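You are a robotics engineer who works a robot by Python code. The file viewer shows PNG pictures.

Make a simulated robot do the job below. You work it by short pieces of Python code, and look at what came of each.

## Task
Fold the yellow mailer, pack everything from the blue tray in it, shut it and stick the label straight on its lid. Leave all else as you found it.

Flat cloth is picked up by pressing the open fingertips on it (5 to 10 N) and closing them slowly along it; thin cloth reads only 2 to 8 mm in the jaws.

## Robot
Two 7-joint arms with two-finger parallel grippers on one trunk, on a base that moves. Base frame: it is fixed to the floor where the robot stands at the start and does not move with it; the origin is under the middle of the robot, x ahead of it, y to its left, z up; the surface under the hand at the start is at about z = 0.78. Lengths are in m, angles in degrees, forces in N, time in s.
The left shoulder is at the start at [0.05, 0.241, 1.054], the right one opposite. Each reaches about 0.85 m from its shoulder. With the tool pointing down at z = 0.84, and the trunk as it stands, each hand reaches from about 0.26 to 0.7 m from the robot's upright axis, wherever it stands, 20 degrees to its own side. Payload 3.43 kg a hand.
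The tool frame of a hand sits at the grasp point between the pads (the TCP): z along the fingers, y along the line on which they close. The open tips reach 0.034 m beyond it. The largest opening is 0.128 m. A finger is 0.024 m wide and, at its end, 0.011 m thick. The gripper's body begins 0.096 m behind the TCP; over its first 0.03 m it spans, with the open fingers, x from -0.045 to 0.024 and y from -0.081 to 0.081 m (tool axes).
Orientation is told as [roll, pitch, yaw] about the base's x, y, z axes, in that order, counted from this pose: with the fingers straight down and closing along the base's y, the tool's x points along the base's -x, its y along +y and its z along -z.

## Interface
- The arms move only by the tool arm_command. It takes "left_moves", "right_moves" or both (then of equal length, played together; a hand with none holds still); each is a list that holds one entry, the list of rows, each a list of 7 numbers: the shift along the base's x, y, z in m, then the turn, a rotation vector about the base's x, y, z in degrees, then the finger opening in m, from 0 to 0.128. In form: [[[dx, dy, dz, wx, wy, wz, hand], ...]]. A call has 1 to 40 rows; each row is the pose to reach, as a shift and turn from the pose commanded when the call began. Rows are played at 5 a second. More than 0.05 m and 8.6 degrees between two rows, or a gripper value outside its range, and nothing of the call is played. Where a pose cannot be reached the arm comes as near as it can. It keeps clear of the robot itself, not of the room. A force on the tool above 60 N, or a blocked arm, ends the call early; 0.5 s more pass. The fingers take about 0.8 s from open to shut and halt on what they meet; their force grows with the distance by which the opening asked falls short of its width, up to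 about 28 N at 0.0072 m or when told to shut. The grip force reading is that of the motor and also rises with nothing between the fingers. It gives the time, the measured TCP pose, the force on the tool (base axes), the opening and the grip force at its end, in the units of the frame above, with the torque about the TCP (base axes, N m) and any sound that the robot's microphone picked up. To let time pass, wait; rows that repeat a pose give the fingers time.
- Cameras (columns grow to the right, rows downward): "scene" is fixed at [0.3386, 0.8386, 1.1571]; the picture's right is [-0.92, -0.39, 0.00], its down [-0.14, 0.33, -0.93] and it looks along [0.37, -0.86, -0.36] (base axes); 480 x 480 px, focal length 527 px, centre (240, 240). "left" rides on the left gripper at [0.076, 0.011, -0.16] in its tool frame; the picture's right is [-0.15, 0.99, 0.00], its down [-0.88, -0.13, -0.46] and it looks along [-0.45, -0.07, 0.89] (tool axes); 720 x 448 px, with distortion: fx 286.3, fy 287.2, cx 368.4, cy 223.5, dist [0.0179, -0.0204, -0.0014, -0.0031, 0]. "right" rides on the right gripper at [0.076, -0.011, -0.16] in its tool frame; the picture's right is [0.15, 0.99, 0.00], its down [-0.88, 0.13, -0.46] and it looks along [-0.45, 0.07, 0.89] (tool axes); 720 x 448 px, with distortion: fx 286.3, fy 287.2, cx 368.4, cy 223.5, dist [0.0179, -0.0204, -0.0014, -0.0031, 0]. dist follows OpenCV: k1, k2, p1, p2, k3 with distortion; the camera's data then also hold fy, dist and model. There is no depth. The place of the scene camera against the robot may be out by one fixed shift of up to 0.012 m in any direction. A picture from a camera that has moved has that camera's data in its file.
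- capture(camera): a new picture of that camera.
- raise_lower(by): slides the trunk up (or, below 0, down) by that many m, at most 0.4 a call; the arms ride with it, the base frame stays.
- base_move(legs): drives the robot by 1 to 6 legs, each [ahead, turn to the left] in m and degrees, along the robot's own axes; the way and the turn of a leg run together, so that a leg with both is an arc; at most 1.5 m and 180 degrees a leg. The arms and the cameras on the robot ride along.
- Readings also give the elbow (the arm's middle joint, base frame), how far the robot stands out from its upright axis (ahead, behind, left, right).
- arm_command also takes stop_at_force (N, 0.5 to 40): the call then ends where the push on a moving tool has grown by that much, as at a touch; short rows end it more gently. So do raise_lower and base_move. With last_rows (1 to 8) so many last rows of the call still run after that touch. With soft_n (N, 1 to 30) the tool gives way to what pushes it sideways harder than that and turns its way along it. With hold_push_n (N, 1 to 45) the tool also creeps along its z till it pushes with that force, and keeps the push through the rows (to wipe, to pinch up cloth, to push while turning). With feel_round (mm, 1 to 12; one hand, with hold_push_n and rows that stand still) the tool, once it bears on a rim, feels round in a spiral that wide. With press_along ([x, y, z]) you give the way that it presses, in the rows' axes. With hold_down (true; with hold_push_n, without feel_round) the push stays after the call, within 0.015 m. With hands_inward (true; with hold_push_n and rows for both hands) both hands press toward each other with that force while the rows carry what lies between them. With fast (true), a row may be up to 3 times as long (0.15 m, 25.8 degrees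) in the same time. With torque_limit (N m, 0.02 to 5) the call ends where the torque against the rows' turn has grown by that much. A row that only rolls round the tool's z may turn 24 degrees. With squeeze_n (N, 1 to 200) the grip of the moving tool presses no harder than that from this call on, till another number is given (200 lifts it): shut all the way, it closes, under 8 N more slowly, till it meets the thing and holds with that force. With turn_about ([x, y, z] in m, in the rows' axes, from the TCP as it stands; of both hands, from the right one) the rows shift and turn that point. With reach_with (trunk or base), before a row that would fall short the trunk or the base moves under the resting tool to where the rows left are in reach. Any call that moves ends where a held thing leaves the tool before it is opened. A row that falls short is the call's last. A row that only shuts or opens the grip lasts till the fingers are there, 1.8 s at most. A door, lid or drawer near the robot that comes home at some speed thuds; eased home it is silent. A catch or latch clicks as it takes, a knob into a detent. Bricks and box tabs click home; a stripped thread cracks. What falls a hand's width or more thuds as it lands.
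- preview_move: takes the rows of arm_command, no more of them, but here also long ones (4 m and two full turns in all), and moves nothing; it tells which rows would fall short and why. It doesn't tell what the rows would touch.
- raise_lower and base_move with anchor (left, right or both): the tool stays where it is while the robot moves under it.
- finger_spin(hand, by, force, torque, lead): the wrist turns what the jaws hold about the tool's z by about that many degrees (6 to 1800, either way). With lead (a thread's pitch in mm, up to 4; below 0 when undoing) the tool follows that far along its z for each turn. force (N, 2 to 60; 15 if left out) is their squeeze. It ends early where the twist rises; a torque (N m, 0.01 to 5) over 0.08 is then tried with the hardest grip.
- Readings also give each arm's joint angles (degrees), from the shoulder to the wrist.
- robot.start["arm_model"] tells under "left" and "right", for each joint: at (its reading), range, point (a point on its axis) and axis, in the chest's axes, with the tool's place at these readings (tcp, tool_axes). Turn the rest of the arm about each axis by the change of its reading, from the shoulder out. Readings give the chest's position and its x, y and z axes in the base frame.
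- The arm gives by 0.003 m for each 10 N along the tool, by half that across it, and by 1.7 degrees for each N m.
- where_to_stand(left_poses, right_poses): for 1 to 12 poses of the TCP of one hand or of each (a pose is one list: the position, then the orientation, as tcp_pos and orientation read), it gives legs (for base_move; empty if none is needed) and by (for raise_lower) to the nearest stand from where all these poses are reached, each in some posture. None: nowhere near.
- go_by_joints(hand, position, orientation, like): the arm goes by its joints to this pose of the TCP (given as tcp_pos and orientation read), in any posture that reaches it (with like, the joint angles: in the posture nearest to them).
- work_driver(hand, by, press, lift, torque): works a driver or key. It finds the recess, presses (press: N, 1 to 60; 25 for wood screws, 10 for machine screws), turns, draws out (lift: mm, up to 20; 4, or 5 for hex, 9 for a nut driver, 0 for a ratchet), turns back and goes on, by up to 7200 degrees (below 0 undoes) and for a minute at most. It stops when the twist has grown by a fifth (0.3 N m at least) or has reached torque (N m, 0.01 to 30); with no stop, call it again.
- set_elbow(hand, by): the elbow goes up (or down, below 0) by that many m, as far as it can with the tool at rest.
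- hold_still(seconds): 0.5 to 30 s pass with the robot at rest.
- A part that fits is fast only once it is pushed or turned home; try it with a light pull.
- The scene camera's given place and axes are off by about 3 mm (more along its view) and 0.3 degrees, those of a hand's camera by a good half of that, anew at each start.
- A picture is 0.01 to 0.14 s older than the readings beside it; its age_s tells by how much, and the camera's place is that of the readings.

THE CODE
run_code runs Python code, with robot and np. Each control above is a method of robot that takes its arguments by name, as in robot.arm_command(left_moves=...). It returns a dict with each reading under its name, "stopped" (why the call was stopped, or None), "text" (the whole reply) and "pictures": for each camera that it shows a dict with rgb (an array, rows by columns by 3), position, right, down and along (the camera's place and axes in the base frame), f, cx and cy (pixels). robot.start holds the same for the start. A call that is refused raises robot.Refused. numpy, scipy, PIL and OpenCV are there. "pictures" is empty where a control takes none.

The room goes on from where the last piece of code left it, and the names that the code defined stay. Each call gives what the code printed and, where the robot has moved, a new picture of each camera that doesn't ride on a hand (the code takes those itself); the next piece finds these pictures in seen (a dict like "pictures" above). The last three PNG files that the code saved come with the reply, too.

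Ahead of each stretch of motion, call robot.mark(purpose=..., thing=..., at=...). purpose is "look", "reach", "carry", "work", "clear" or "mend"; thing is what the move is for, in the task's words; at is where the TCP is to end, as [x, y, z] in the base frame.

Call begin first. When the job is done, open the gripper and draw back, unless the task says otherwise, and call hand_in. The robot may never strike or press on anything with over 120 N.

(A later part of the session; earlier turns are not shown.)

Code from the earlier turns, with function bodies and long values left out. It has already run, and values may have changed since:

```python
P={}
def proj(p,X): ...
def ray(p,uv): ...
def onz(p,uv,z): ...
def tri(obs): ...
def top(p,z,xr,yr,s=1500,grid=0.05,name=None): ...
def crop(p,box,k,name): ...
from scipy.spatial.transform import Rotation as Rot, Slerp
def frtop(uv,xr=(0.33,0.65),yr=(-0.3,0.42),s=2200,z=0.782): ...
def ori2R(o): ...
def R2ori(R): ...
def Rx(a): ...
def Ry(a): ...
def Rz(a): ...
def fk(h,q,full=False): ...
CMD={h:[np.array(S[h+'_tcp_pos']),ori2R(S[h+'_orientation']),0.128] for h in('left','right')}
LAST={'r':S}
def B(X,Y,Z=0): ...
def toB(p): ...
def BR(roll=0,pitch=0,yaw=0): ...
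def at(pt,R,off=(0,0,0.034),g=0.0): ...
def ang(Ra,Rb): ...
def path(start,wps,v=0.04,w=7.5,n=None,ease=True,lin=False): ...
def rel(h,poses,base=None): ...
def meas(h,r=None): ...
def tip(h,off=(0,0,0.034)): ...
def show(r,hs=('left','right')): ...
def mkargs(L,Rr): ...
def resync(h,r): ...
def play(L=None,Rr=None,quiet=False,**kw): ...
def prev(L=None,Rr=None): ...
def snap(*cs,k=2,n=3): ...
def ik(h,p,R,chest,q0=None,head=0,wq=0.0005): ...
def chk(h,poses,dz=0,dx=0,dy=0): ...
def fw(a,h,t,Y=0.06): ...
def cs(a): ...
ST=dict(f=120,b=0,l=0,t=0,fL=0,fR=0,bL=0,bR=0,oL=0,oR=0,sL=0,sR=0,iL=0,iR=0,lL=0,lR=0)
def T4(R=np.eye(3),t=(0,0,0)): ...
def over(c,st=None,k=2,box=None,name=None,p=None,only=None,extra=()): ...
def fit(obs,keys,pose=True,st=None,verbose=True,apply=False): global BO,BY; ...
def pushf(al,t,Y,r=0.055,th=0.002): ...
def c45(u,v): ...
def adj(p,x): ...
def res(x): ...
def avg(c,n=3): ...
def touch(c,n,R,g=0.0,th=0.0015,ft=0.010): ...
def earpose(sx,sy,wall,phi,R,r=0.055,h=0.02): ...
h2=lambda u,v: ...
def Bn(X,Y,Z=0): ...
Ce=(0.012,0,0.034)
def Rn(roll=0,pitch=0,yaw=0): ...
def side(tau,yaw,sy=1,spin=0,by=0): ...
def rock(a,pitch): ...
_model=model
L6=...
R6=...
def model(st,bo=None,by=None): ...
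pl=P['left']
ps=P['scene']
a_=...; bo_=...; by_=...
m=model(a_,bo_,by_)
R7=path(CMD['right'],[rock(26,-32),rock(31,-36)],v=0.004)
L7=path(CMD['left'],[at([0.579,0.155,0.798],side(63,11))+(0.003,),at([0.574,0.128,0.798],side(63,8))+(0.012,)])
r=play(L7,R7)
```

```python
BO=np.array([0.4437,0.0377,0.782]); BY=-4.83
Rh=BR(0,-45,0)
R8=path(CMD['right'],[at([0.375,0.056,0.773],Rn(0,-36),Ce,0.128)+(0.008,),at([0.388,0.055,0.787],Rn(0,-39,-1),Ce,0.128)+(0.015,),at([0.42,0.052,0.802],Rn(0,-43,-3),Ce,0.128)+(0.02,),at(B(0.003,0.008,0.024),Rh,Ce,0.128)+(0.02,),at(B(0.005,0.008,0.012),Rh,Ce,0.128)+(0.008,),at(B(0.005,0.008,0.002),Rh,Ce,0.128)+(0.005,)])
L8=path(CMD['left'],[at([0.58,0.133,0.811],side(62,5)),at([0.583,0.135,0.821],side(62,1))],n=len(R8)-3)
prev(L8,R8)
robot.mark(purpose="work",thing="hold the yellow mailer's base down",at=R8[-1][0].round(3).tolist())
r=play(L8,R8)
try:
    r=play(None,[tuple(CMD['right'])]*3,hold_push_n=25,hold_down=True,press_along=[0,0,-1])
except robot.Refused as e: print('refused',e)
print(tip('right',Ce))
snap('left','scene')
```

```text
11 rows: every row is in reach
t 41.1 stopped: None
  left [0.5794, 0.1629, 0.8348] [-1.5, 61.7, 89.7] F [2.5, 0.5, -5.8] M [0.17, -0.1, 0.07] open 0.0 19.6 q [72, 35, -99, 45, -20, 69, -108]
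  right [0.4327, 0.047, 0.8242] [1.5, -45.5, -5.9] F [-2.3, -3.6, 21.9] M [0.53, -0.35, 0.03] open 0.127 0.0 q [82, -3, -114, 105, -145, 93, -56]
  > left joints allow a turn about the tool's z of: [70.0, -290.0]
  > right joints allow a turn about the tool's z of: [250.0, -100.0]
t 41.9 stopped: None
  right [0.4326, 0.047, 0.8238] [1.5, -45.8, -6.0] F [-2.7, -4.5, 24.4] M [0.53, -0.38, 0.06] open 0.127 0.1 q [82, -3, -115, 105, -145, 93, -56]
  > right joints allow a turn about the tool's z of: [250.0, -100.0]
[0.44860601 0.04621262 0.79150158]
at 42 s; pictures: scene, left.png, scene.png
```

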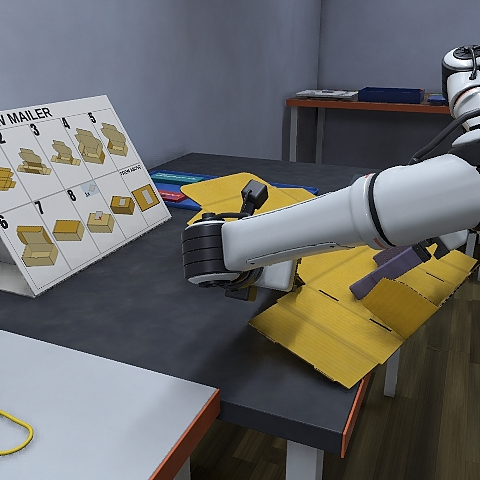

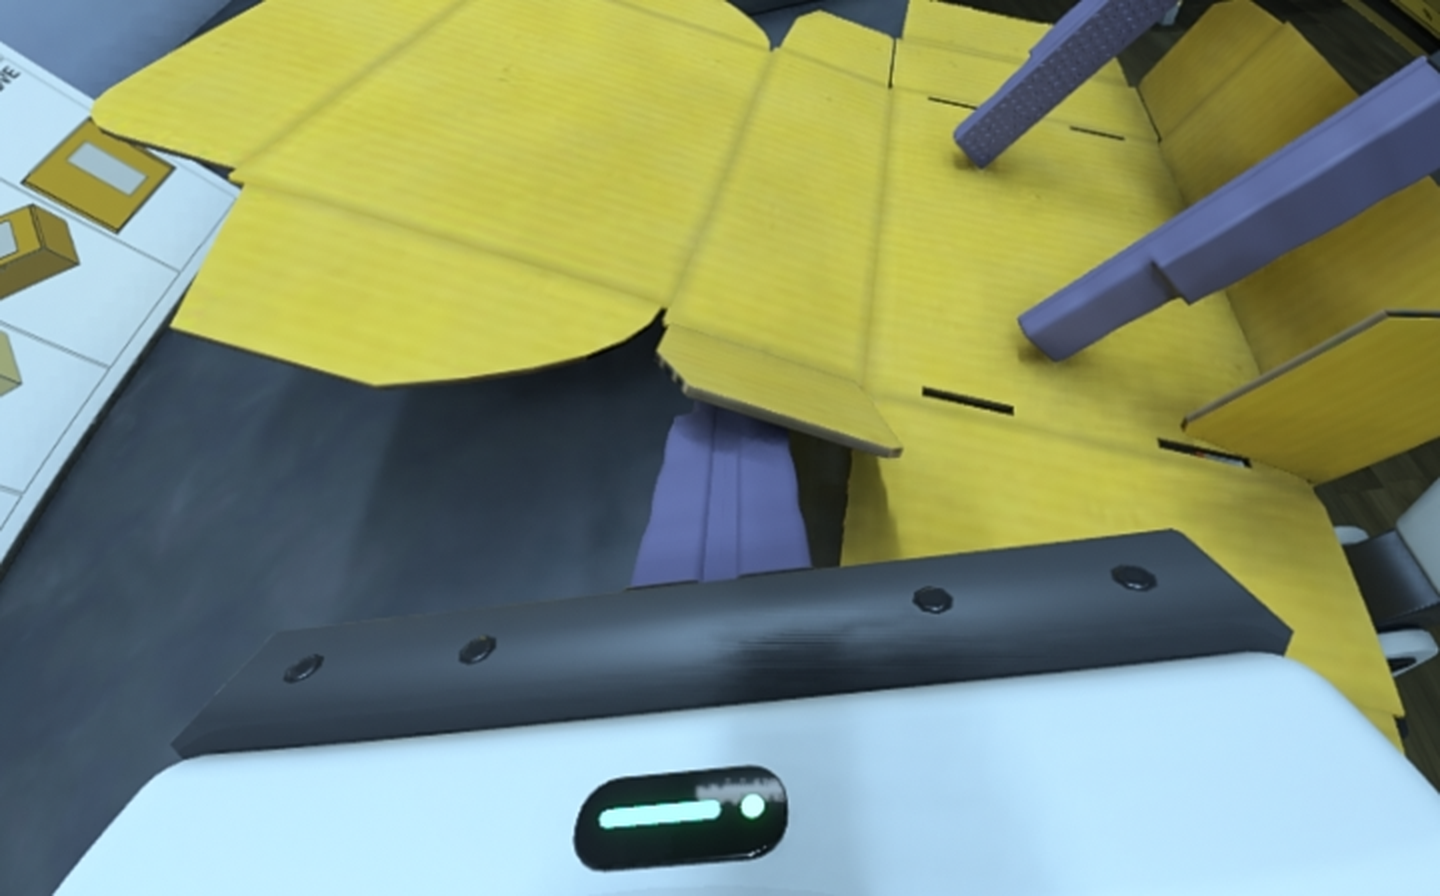

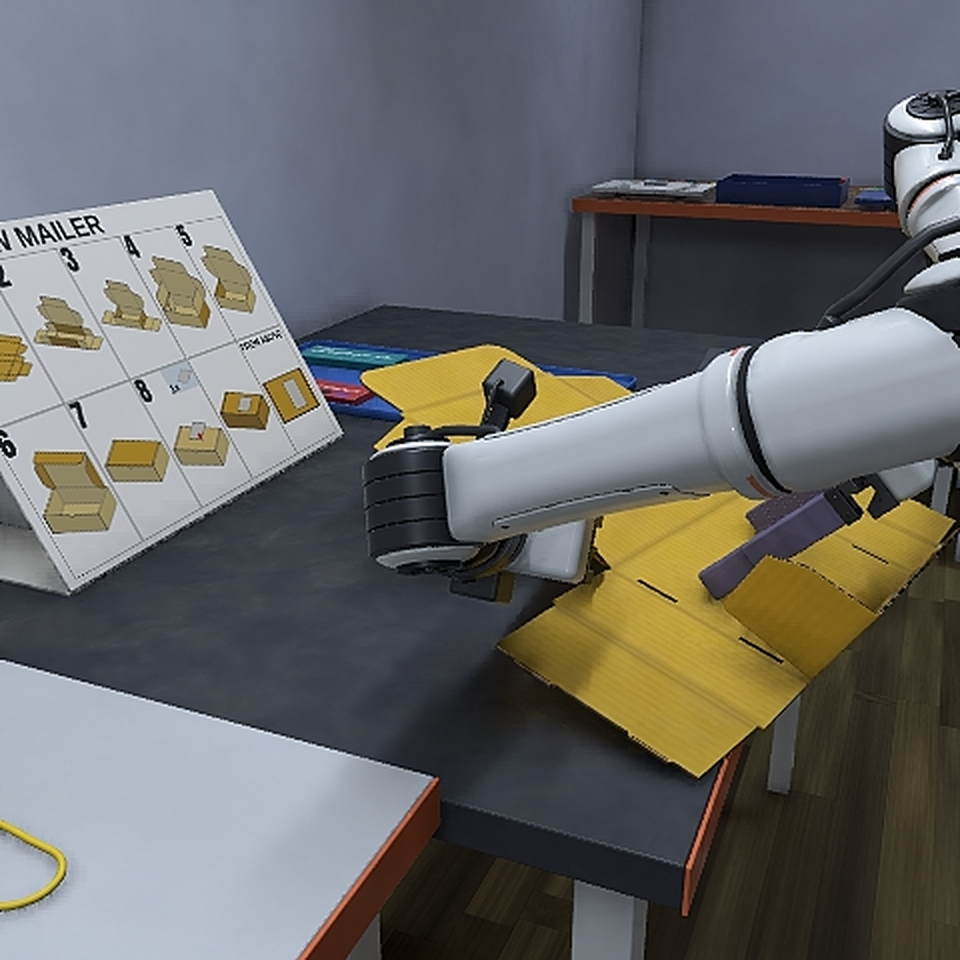

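```python
ST.update(pit=12,rol=0.1,dz=0,b=10,bL=35)
pl=P['left'];ps=P['scene']
a_,bo_,by_=fit([(pl,'slotL1',1,(923,392)),(pl,'slotL1',0,(1014,410)),(pl,'slotL-1',0,(1159,443)),(pl,'slotL-1',1,(1250,462)),(pl,'slotR1',1,(929,98)),(pl,'slotR-1',1,(1124,138)),(pl,'lL',4,(171,326)),(pl,'lL',3,(376,384)),(pl,'bL',2,(690,391)),(pl,'bL',1,(903,450)),(pl,'b',2,(666,324)),(pl,'fL',2,(1183,425)),(pl,'fL',3,(1387,313)),
  (ps,'iL',2,(497,645)),(ps,'iL',3,(698,775)),(ps,'t',2,(362,373)),(ps,'lL',4,(374,447))],['pit','rol','dz','b','l','t','oL','bL','lL','f','fL'])
m=model(a_,bo_,by_)
for k in('base','b','bL','lL','t'): print(k,m[k].round(3).tolist())
print(tip('left'),tip('right',(0.012,0.069,0.034)),tip('right',(0.012,-0.069,0.034)))
```

```text
{'pit': np.float64(11.4), 'rol': np.float64(0.7), 'dz': np.float64(2.0), 'b': np.float64(9.9), 'l': np.float64(-1.0), 't': np.float64(9.5), 'oL': np.float64(-0.6), 'bL': np.float64(36.4), 'lL': np.float64(2.0), 'f': np.float64(96.0), 'fL': np.float64(69.5)} [0.4287 0.0339 0.782 ] -14.62 res [ -2.   1.  -2.   0.   5.  -5.   7.  -6.  -2.   4.   4.  -5.   1.   0.
  -2.   1.  -6.  -5.   5.   5.  -1.   1.  44. -31. -43.  34.  -7.   2.
  -3.  -4.   1.   1.  -0.  -2.]
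base [[0.32, -0.066, 0.765], [0.381, 0.175, 0.78], [0.536, 0.134, 0.811], [0.475, -0.107, 0.795]]
b [[0.475, -0.105, 0.795], [0.535, 0.132, 0.811], [0.603, 0.113, 0.837], [0.543, -0.124, 0.822]]
bL [[0.538, 0.131, 0.812], [0.537, 0.192, 0.858], [0.587, 0.178, 0.878], [0.599, 0.156, 0.868], [0.601, 0.114, 0.836]]
lL [[0.603, 0.105, 0.837], [0.612, 0.123, 0.841], [0.639, 0.142, 0.851], [0.681, 0.152, 0.867], [0.733, 0.138, 0.886], [0.741, 0.066, 0.889]]
t [[0.69, -0.155, 0.876], [0.745, 0.064, 0.89], [0.791, 0.048, 0.917], [0.801, 0.031, 0.924], [0.753, -0.157, 0.912], [0.736, -0.166, 0.903]]
[0.57984798 0.1329257  0.81888374] [0.4545282  0.11494647 0.79276081] [ 0.44268381 -0.02252123  0.79024236]
at 42 s; pictures: none, as the robot has not moved
```

```python
BO=np.array([0.4287,0.0339,0.782]); BY=-14.6
L9=path(CMD['left'],[at([0.586,0.130,0.808],side(63,1))+(0.005,),at([0.592,0.124,0.7945],side(64,2))+(0.005,)])
L10=path(L9[-1],[at([0.591,0.096,0.7945],side(64,1))+(0.008,)])
prev(L9+L10)
robot.mark(purpose="mend",thing="yellow mailer, fingertip back under its back wall",at=L10[-1][0].round(3).tolist())
r=play(L9+[L9[-1]]*2); show(r,['right']); print(tip('right',Ce))
if r['right_contact_force'][2]>18:
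    r=play(L10); show(r,['right']); print(tip('right',Ce))
snap('left','scene')
```

```text
13 rows: every row is in reach
t 44.1 stopped: None
  left [0.5866, 0.1582, 0.8068] [-1.2, 63.2, 90.9] F [-1.4, 9.5, -6.4] M [0.25, -0.07, -0.12] open 0.0 19.2 q [68, 29, -97, 34, -18, 72, -111]
  > left joints allow a turn about the tool's z of: [60.0, -290.0]
t 44.1 stopped: None
  right [0.4352, 0.0462, 0.8174] [0.6, -46.0, -6.2] F [0.0, -5.4, 24.4] M [0.13, -0.4, -0.46] open 0.1271 0.0 q [81, -4, -115, 103, -145, 93, -55]
  > left joints allow a turn about the tool's z of: [60.0, -290.0]
[0.45126448 0.04481297 0.78515083]
t 45.7 stopped: None
  left [0.5886, 0.128, 0.8115] [-1.5, 63.8, 89.7] F [1.0, 5.0, -1.0] M [0.08, -0.04, 0.0] open 0.0 19.1 q [68, 27, -97, 36, -18, 70, -110]
  > left joints allow a turn about the tool's z of: [70.0, -290.0]
t 45.7 stopped: None
  right [0.4329, 0.0469, 0.8158] [-0.1, -45.8, -5.6] F [-0.5, -0.2, 22.4] M [-0.08, -0.35, -0.05] open 0.1281 0.1 q [81, -4, -115, 103, -145, 93, -56]
  > left joints allow a turn about the tool's z of: [70.0, -290.0]
[0.44882675 0.04527874 0.7834935 ]
at 46 s; pictures: scene, left.png, scene.png
```

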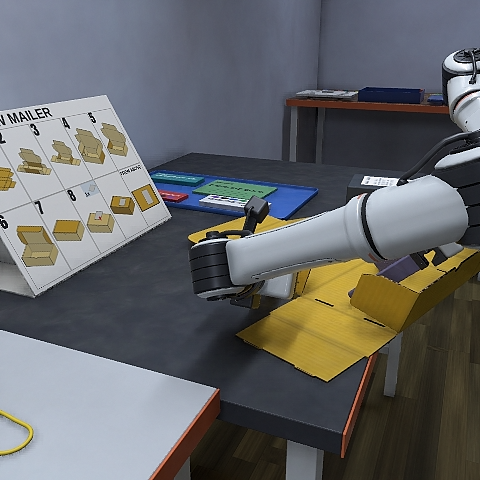

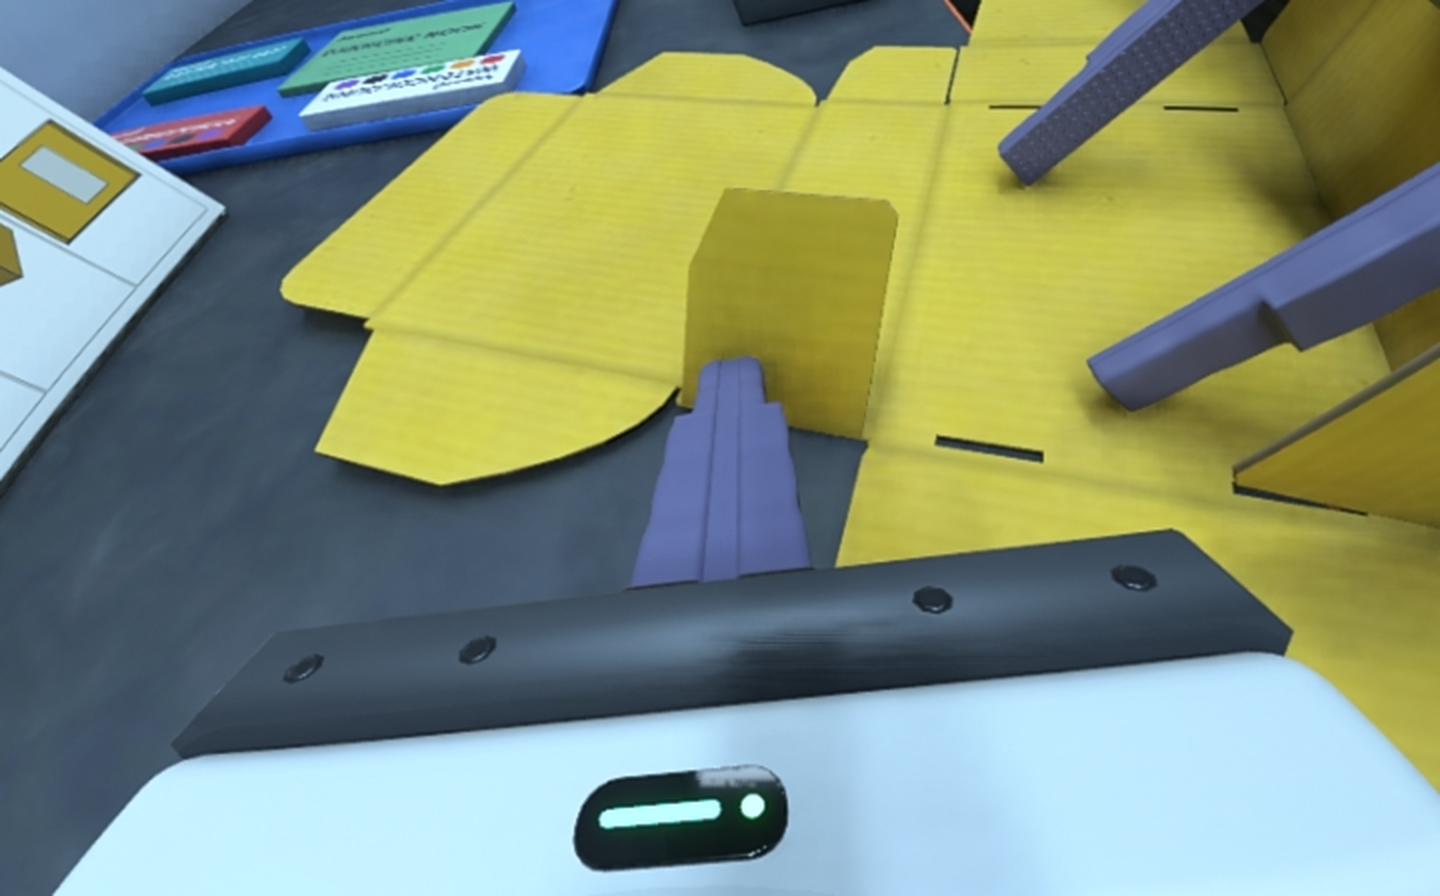

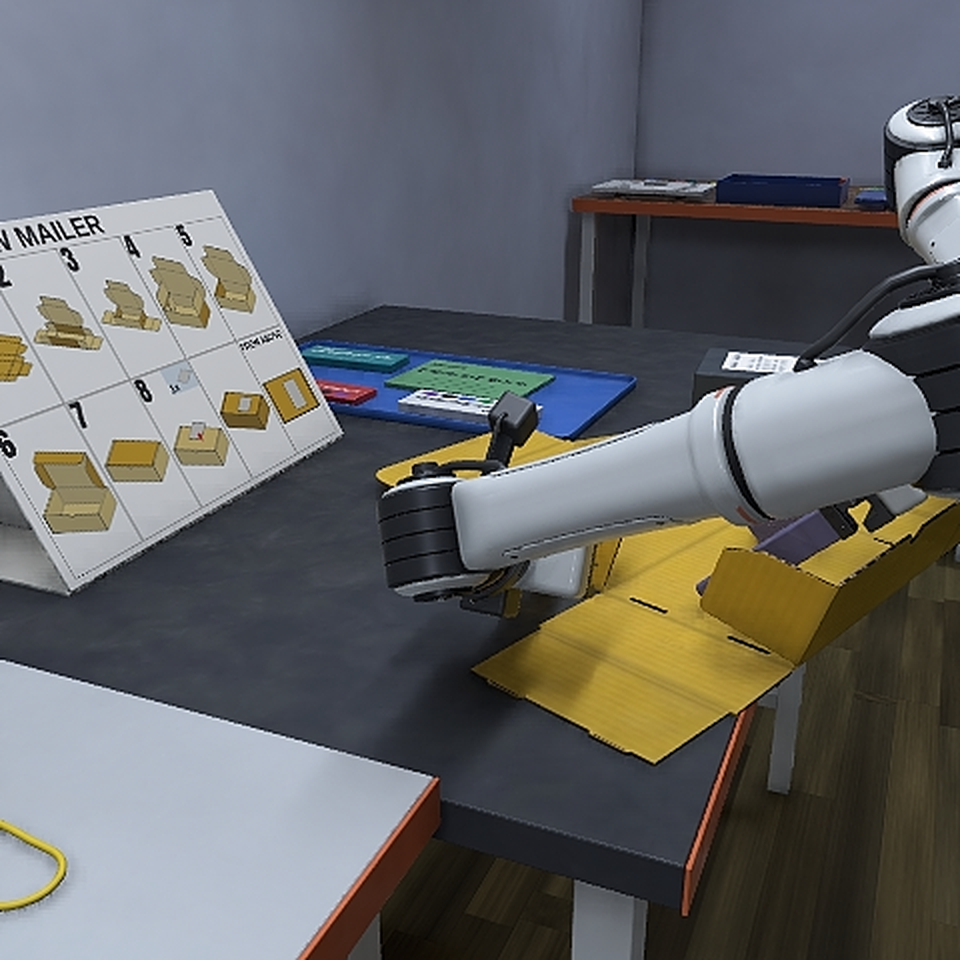

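```python
ST.update(pit=0,rol=0,dz=0,b=3,bL=95,l=0,t=0)
pl=P['left'];ps=P['scene']
a_,bo_,by_=fit([(pl,'slotL1',1,(936,441)),(pl,'slotL1',0,(1043,457)),(pl,'slotL-1',0,(1234,488)),(pl,'slotR1',1,(990,106)),(pl,'slotR-1',1,(1238,110)),(pl,'lL',4,(316,450)),(pl,'lL',3,(441,484)),(pl,'bL',2,(725,189)),(pl,'bL',3,(689,265)),(pl,'bL',1,(898,202)),(pl,'b',2,(678,403)),(pl,'b',3,(819,103)),(pl,'lR',4,(664,52)),(pl,'t',2,(281,291)),
  (ps,'iL',2,(472,668)),(ps,'iL',3,(655,762)),(ps,'fL',2,(725,549)),(ps,'f',2,(838,588))],['b','l','t','bL','f','fL'],apply=True)
m=model(ST)
for k in('base','b','bL','lL','t','iR','iL'): print(k,m[k].round(3).tolist())
print(toB(tip('left')),toB(tip('right',(0.012,0.069,0.034))),toB(tip('right',(0.012,-0.069,0.034))))
over('left'); over('scene',box=(160,160,480,400),k=4)
```

```text
{'b': np.float64(0.9), 'l': np.float64(4.0), 't': np.float64(0.4), 'bL': np.float64(118.0), 'f': np.float64(68.7), 'fL': np.float64(72.6)} [0.424 0.028 0.782] -20.8 res [ 2. -1. -1. -1. -0. -2. -1.  3. -2.  2.  0.  0.  2.  1. -2.  0.  1. -1.
  2. -2.  2. -0.  4.  2.  3. -2. -4.  3. -4.  1. -5.  0. -1. -1.  2. -2.]
base [[0.304, -0.059, 0.782], [0.392, 0.173, 0.782], [0.544, 0.115, 0.782], [0.456, -0.117, 0.782]]
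b [[0.457, -0.115, 0.782], [0.544, 0.114, 0.782], [0.614, 0.087, 0.783], [0.527, -0.142, 0.783]]
bL [[0.546, 0.113, 0.782], [0.533, 0.079, 0.85], [0.585, 0.059, 0.851], [0.6, 0.065, 0.83], [0.612, 0.088, 0.783]]
lL [[0.613, 0.079, 0.783], [0.625, 0.096, 0.784], [0.656, 0.112, 0.786], [0.7, 0.117, 0.789], [0.754, 0.097, 0.794], [0.755, 0.025, 0.796]]
t [[0.679, -0.19, 0.797], [0.759, 0.022, 0.797], [0.809, 0.0, 0.802], [0.819, -0.018, 0.803], [0.75, -0.2, 0.803], [0.731, -0.207, 0.802]]
iR [[0.276, -0.139, 0.782], [0.423, -0.195, 0.782], [0.395, -0.262, 0.782], [0.253, -0.208, 0.782]]
iL [[0.425, 0.251, 0.782], [0.572, 0.196, 0.782], [0.595, 0.264, 0.782], [0.453, 0.318, 0.782]]
[0.12991811 0.12369388 0.01449394] [-0.00089095  0.09158716  0.00140954] [ 0.03512891 -0.04162899  0.00157745]
at 46 s; pictures: left.png, scene.png
```

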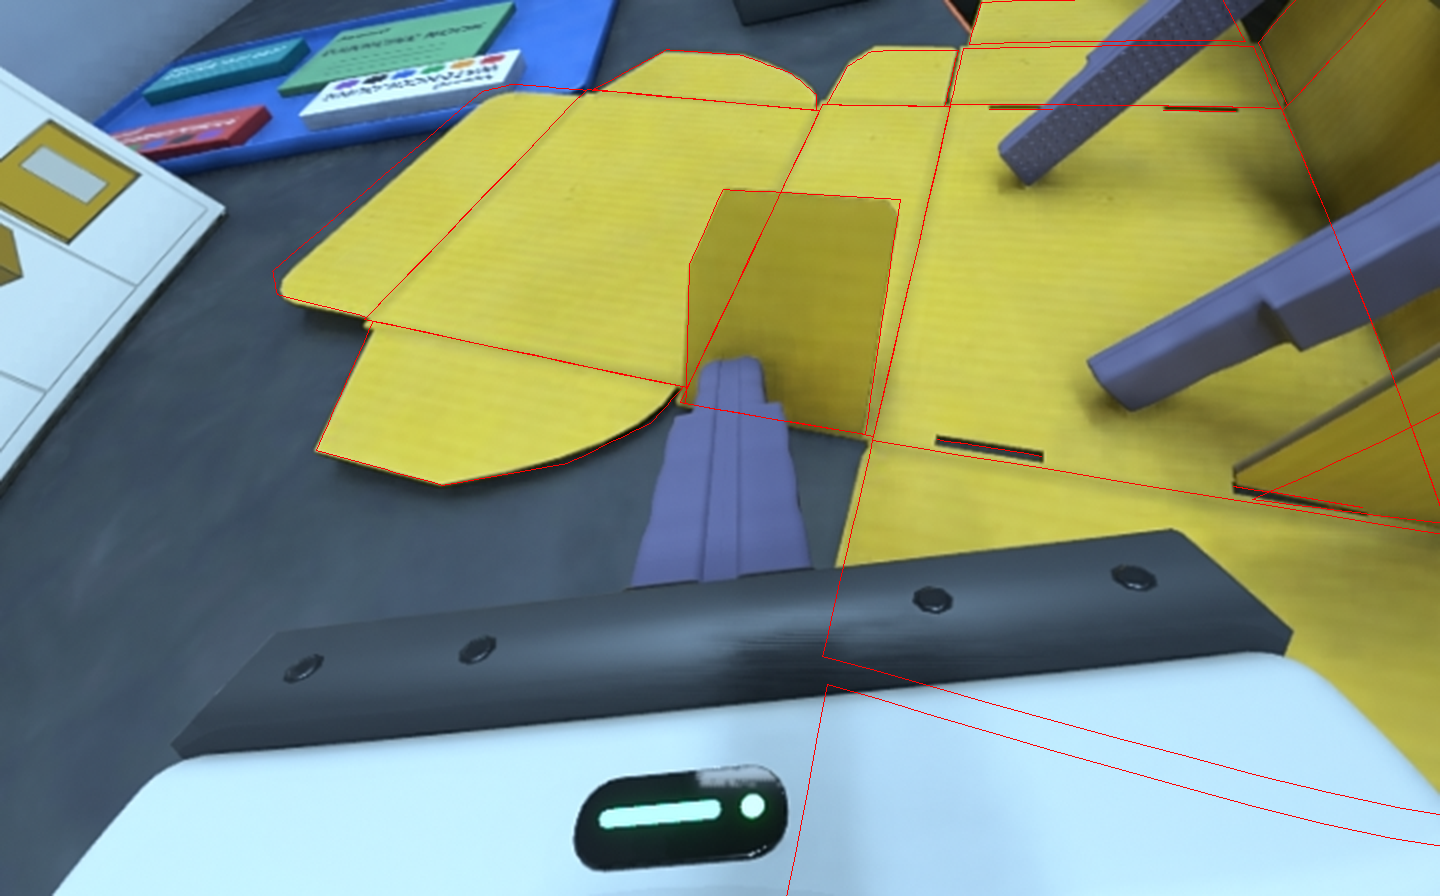

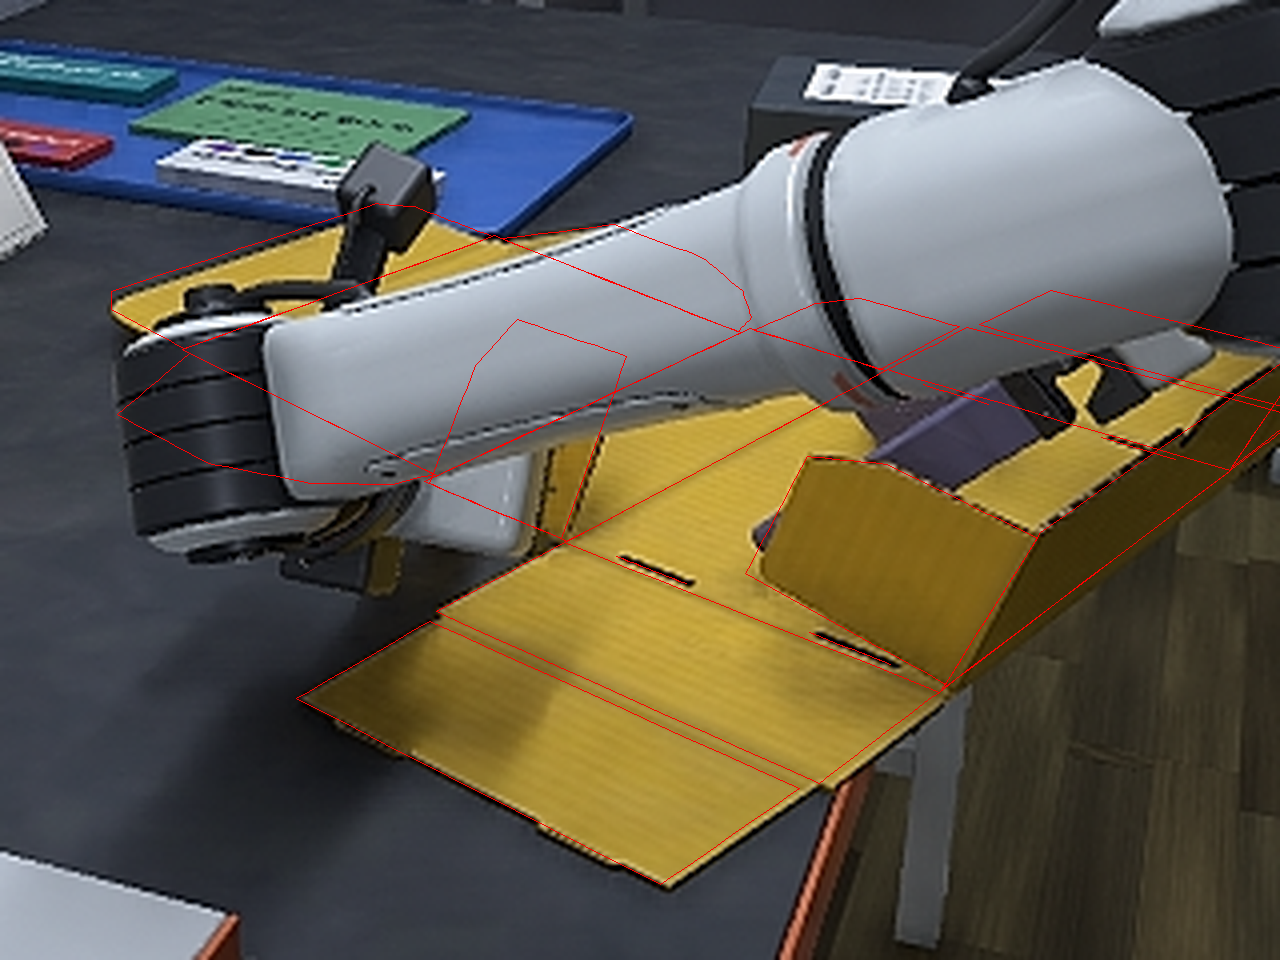

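```python
Ra=CMD['left'][1]; Rb=BR(0,-5,0); sl=Slerp([0,1],Rot.from_matrix([Ra,Rb])); Rs=lambda s:sl(s).as_matrix()
La=path(CMD['left'],[earpose(1,1,0,ph,Rs(s_),r_,0.04)+(0.012,) for ph,s_,r_ in((108,0.15,0.032),(115,0.4,0.045),(130,0.68,0.05),(150,0.92,0.05),(160,1,0.05))],w=8)
Lb=path(La[-1],[earpose(1,1,0,ph,Rb,0.05,0.04) for ph in(168,176)],v=0.005,ease=False)
Lc=path(Lb[-1],[earpose(1,1,0,ph,Rb,r_,0.04)+(0.02,) for ph,r_ in((150,0.054),(122,0.062),(98,0.072))]+[at(B(0.1215,0.138,0.092),Rb,g=0.015)+(0.02,),at(B(0.1215,0.126,0.094),Rb,g=0.04)+(0.02,)])
prev(La+Lb+Lc)
robot.mark(purpose="work",thing="fold the yellow mailer's left back ear",at=Lb[-1][0].round(3).tolist())
r=play(La)
r=play(Lb+[Lb[-1]]*6,stop_at_force=6); print(toB(tip('left')))
snap('left','scene')
```

```text
29 rows: every row is in reach
t 50.3 stopped: None
  left [0.5605, 0.0572, 0.837] [-0.3, -5.2, -21.3] F [-1.1, 0.4, 1.2] M [-0.03, 0.05, 0.0] open 0.0 19.8 q [100, 8, -124, 68, -69, 60, -149]
  > left joints allow a turn about the tool's z of: [20.0, -330.0]
t 51.8 stopped: stopped in row 5 (left hand): the force on the tool changed by as much as was asked; the commanded pose now lies on the row's line, as far along as the tool got
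  left [0.5578, 0.0555, 0.8267] [-0.3, -5.2, -21.3] F [0.2, 0.5, 3.1] M [0.02, -0.01, 0.01] open 0.0 19.7 q [99, 8, -123, 68, -71, 60, -148]
  > left joints allow a turn about the tool's z of: [20.0, -330.0]
  > stopped in row 5 (left hand): the force on the tool changed by as much as was asked; the commanded pose now lies on the row's line, as far along as the tool got
[0.11843853 0.07302981 0.01084039]
at 52 s; pictures: scene, left.png, scene.png
```

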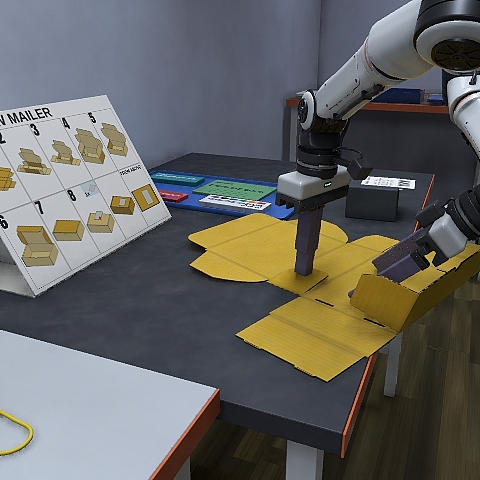

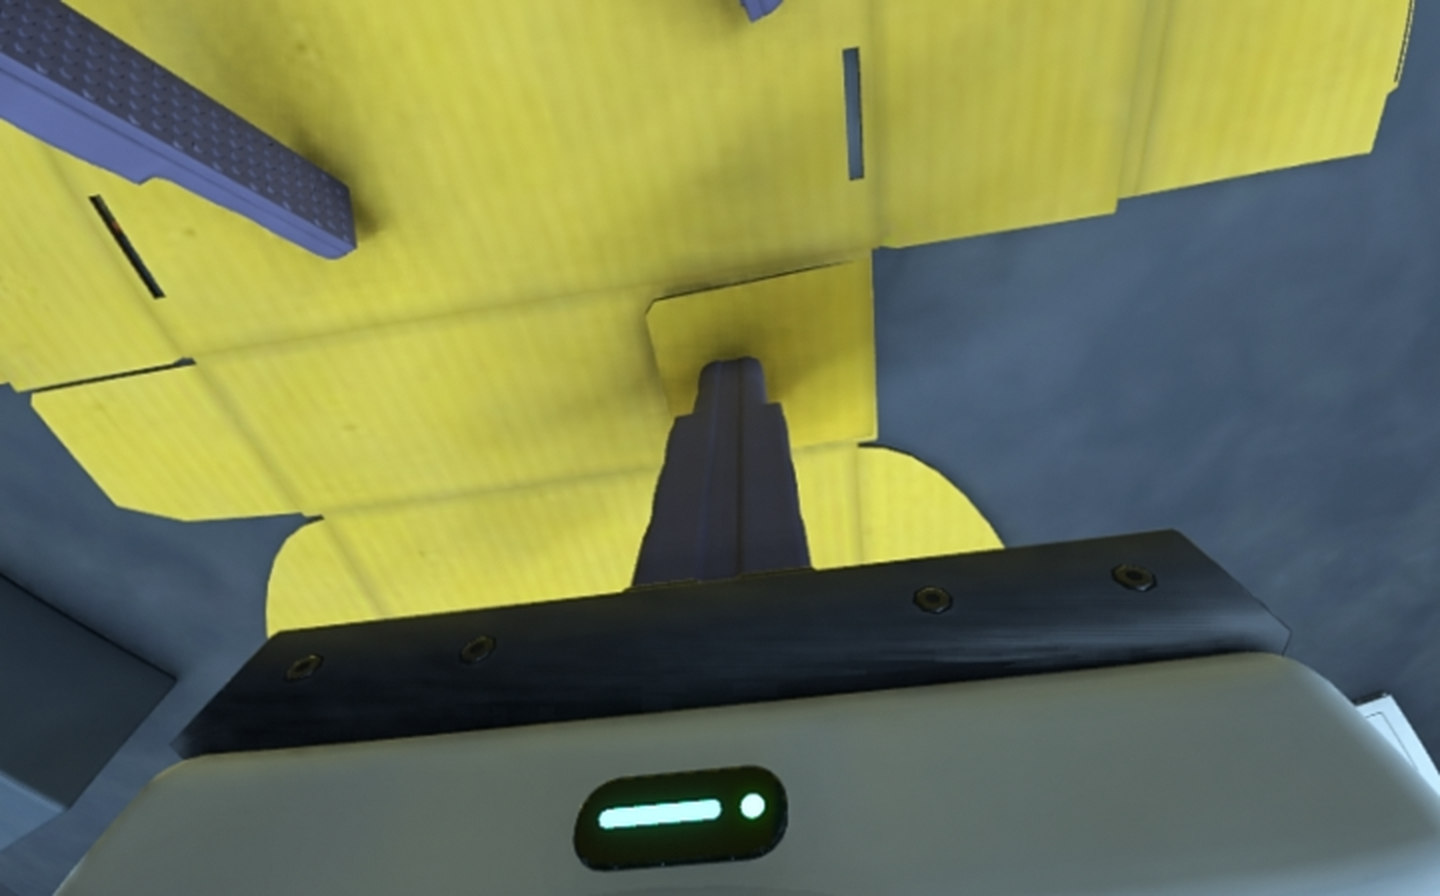

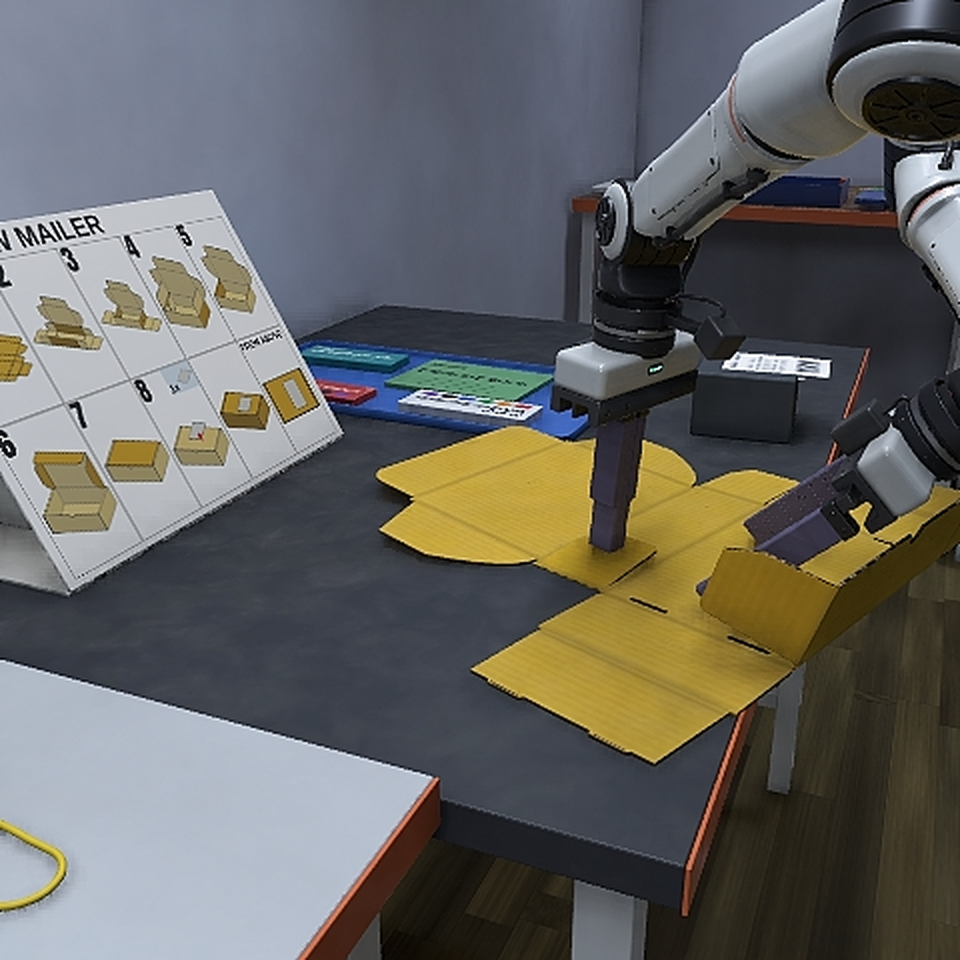

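```python
r=robot.hold_still(seconds=3.0); LAST['r']=r
Lc=path(CMD['left'],[earpose(1,1,0,ph,Rb,r_,0.04)+(0.02,) for ph,r_ in((150,0.054),(122,0.062),(98,0.072))]+[at(B(0.1215,0.138,0.092),Rb,g=0.015)+(0.02,),at(B(0.1215,0.126,0.094),Rb,g=0.04)+(0.02,)])
robot.mark(purpose="reach",thing="yellow mailer's left back ear",at=Lc[-1][0].round(3).tolist())
r=play(Lc)
snap('left','scene')
ST.update(bL=90,l=0); over('left'); over('scene',box=(160,160,480,400),k=4)
```

```text
t 57.0 stopped: None
  left [0.5804, 0.1023, 0.9109] [-0.1, -4.9, -20.9] F [-0.9, -0.5, 0.2] M [0.0, 0.02, 0.02] open 0.0401 0.1 q [106, 15, -119, 68, -68, 70, -155]
  > left joints allow a turn about the tool's z of: [20.0, -330.0]
at 57 s; pictures: scene, left.png, scene.png
```

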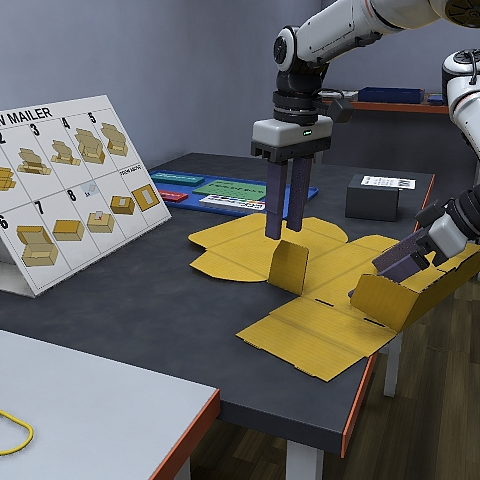

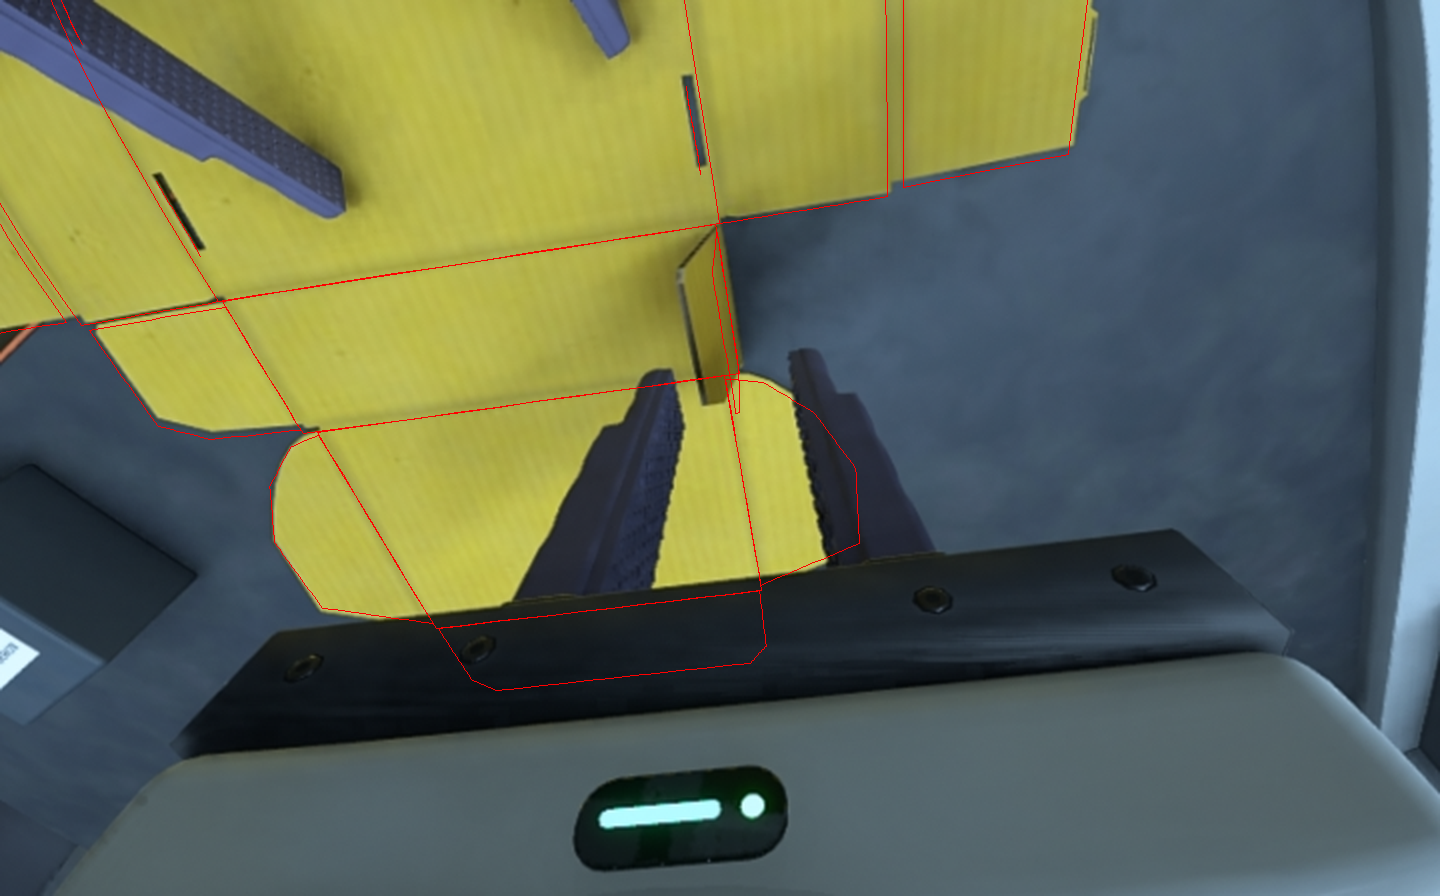

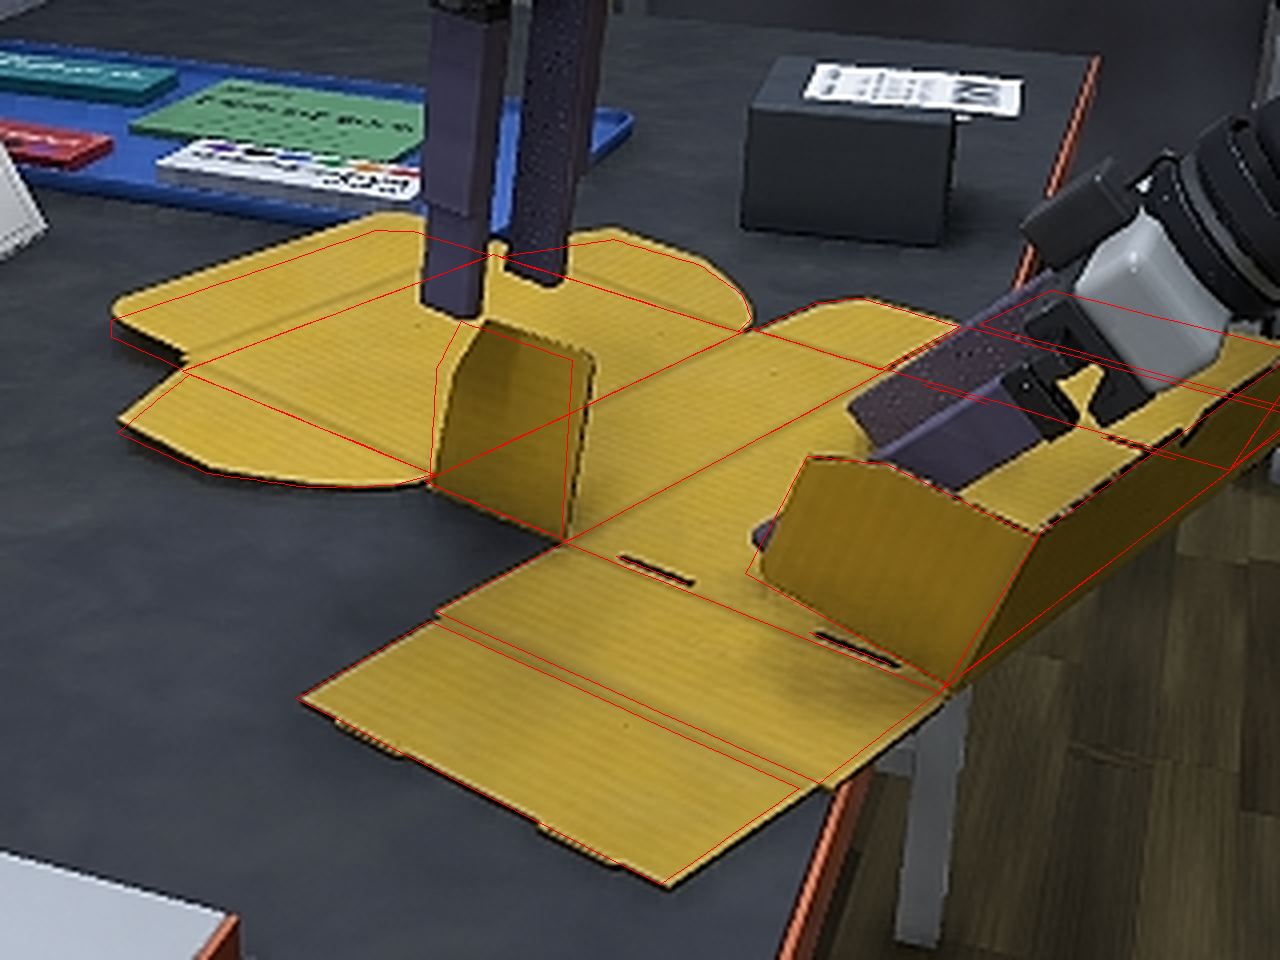

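```python
pl=P['left']
fit([(pl,'slotL1',0,(687,76)),(pl,'slotL1',1,(702,165)),(pl,'slotR1',0,(157,174)),(pl,'slotR1',1,(202,249)),(pl,'iL',2,(1072,147)),(pl,'bL',2,(703,404)),(pl,'bR',2,(157,419))],['bL'],apply=True)
RpL=lambda pi:ori2R([0,pi,0])
Lp=path(CMD['left'],[at(B(0.1215,0.119,0.07),BR(0,0,0),g=0.04)+(0.02,),at(B(0.1215,0.121,0.036),BR(0,3,0),g=0.022)+(0.02,)])
Lp+=[at(B(0.1215,0.122,0.036),BR(0,3,0),g=0.0)]*3
bo1,by1=BO.copy(),BY; bo2,by2=np.array([0.474,0.06,0.782]),6.0
def inbox(pose):
    return (Rz(BY).T@(pose[0]-BO),Rz(BY).T@pose[1],pose[2])
def outbox(pose,bo,by): return (bo+Rz(by)@pose[0],Rz(by)@pose[1],pose[2])
pR,RR=meas('right'); Rup=[(pR+[0,0,0.006],RR,0.128),(pR+[0,0,0.018],RR,0.128)]
r0=inbox(Rup[-1]); r1=inbox(at(B(0.02,-0.055,0.012),BR(0,-22,0),Ce,0.128)); l0=inbox(Lp[-1])
n=10; ss=[0.5-0.5*np.cos(np.pi*(i+1)/n) for i in range(n)]
Rrel=path(r0,[r1],n=n)
Lm=[outbox(l0,bo1+(bo2-bo1)*s_,by1+(by2-by1)*s_) for s_ in ss]; Rm=[outbox(q,bo1+(bo2-bo1)*s_,by1+(by2-by1)*s_) for q,s_ in zip(Rrel,ss)]
prev(Lp+[Lp[-1]]*2+Lm,[tuple(CMD['right'])]*len(Lp)+Rup+Rm)
robot.mark(purpose="reach",thing="yellow mailer's left back ear",at=Lp[-1][0].round(3).tolist())
r=play(Lp,squeeze_n=14)
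if 0.0005<r['left_opening']<0.006 or True:
    robot.mark(purpose="mend",thing="yellow mailer, set it square again",at=Lm[-1][0].round(3).tolist())
    r=play([Lp[-1]]*2+Lm,Rup+Rm)
BO,BY=bo2.copy(),by2; ST['bL']=90
snap('left','right','scene'); over('left'); over('right'); over('scene',box=(120,120,480,400),k=4)
```

```text
{'bL': np.float64(100.9)} [0.4213 0.0307 0.782 ] -20.76 res [ 1. -0.  1. -0. -2. -1. -2. -1.  1. -2.  0.  5.  0.  2.]
19 rows: every row is in reach
t 60.7 stopped: None
  left [0.581, 0.1005, 0.8522] [0.2, 3.1, -20.8] F [-1.5, 1.4, 0.8] M [0.09, 0.03, 0.05] open 0.0025 14.5 q [96, 7, -120, 52, -65, 75, -162]
  > left joints allow a turn about the tool's z of: [10.0, -340.0]
t 63.4 stopped: None
  left [0.5851, 0.1906, 0.8502] [-0.5, 3.1, 6.1] F [0.4, -4.2, -0.1] M [-0.28, -0.15, 0.16] open 0.0026 15.3 q [99, 19, -123, 58, -63, 72, -143]
  right [0.4937, 0.009, 0.8202] [0.0, -20.8, 7.1] F [-3.2, 4.7, 7.6] M [0.32, 0.09, 0.04] open 0.1281 0.1 q [87, 11, -106, 94, -116, 70, -97]
  > left joints allow a turn about the tool's z of: [30.0, -320.0]
  > right joints allow a turn about the tool's z of: [300.0, -80.0]
at 63 s; pictures: scene, left.png, right.png, scene.png
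```

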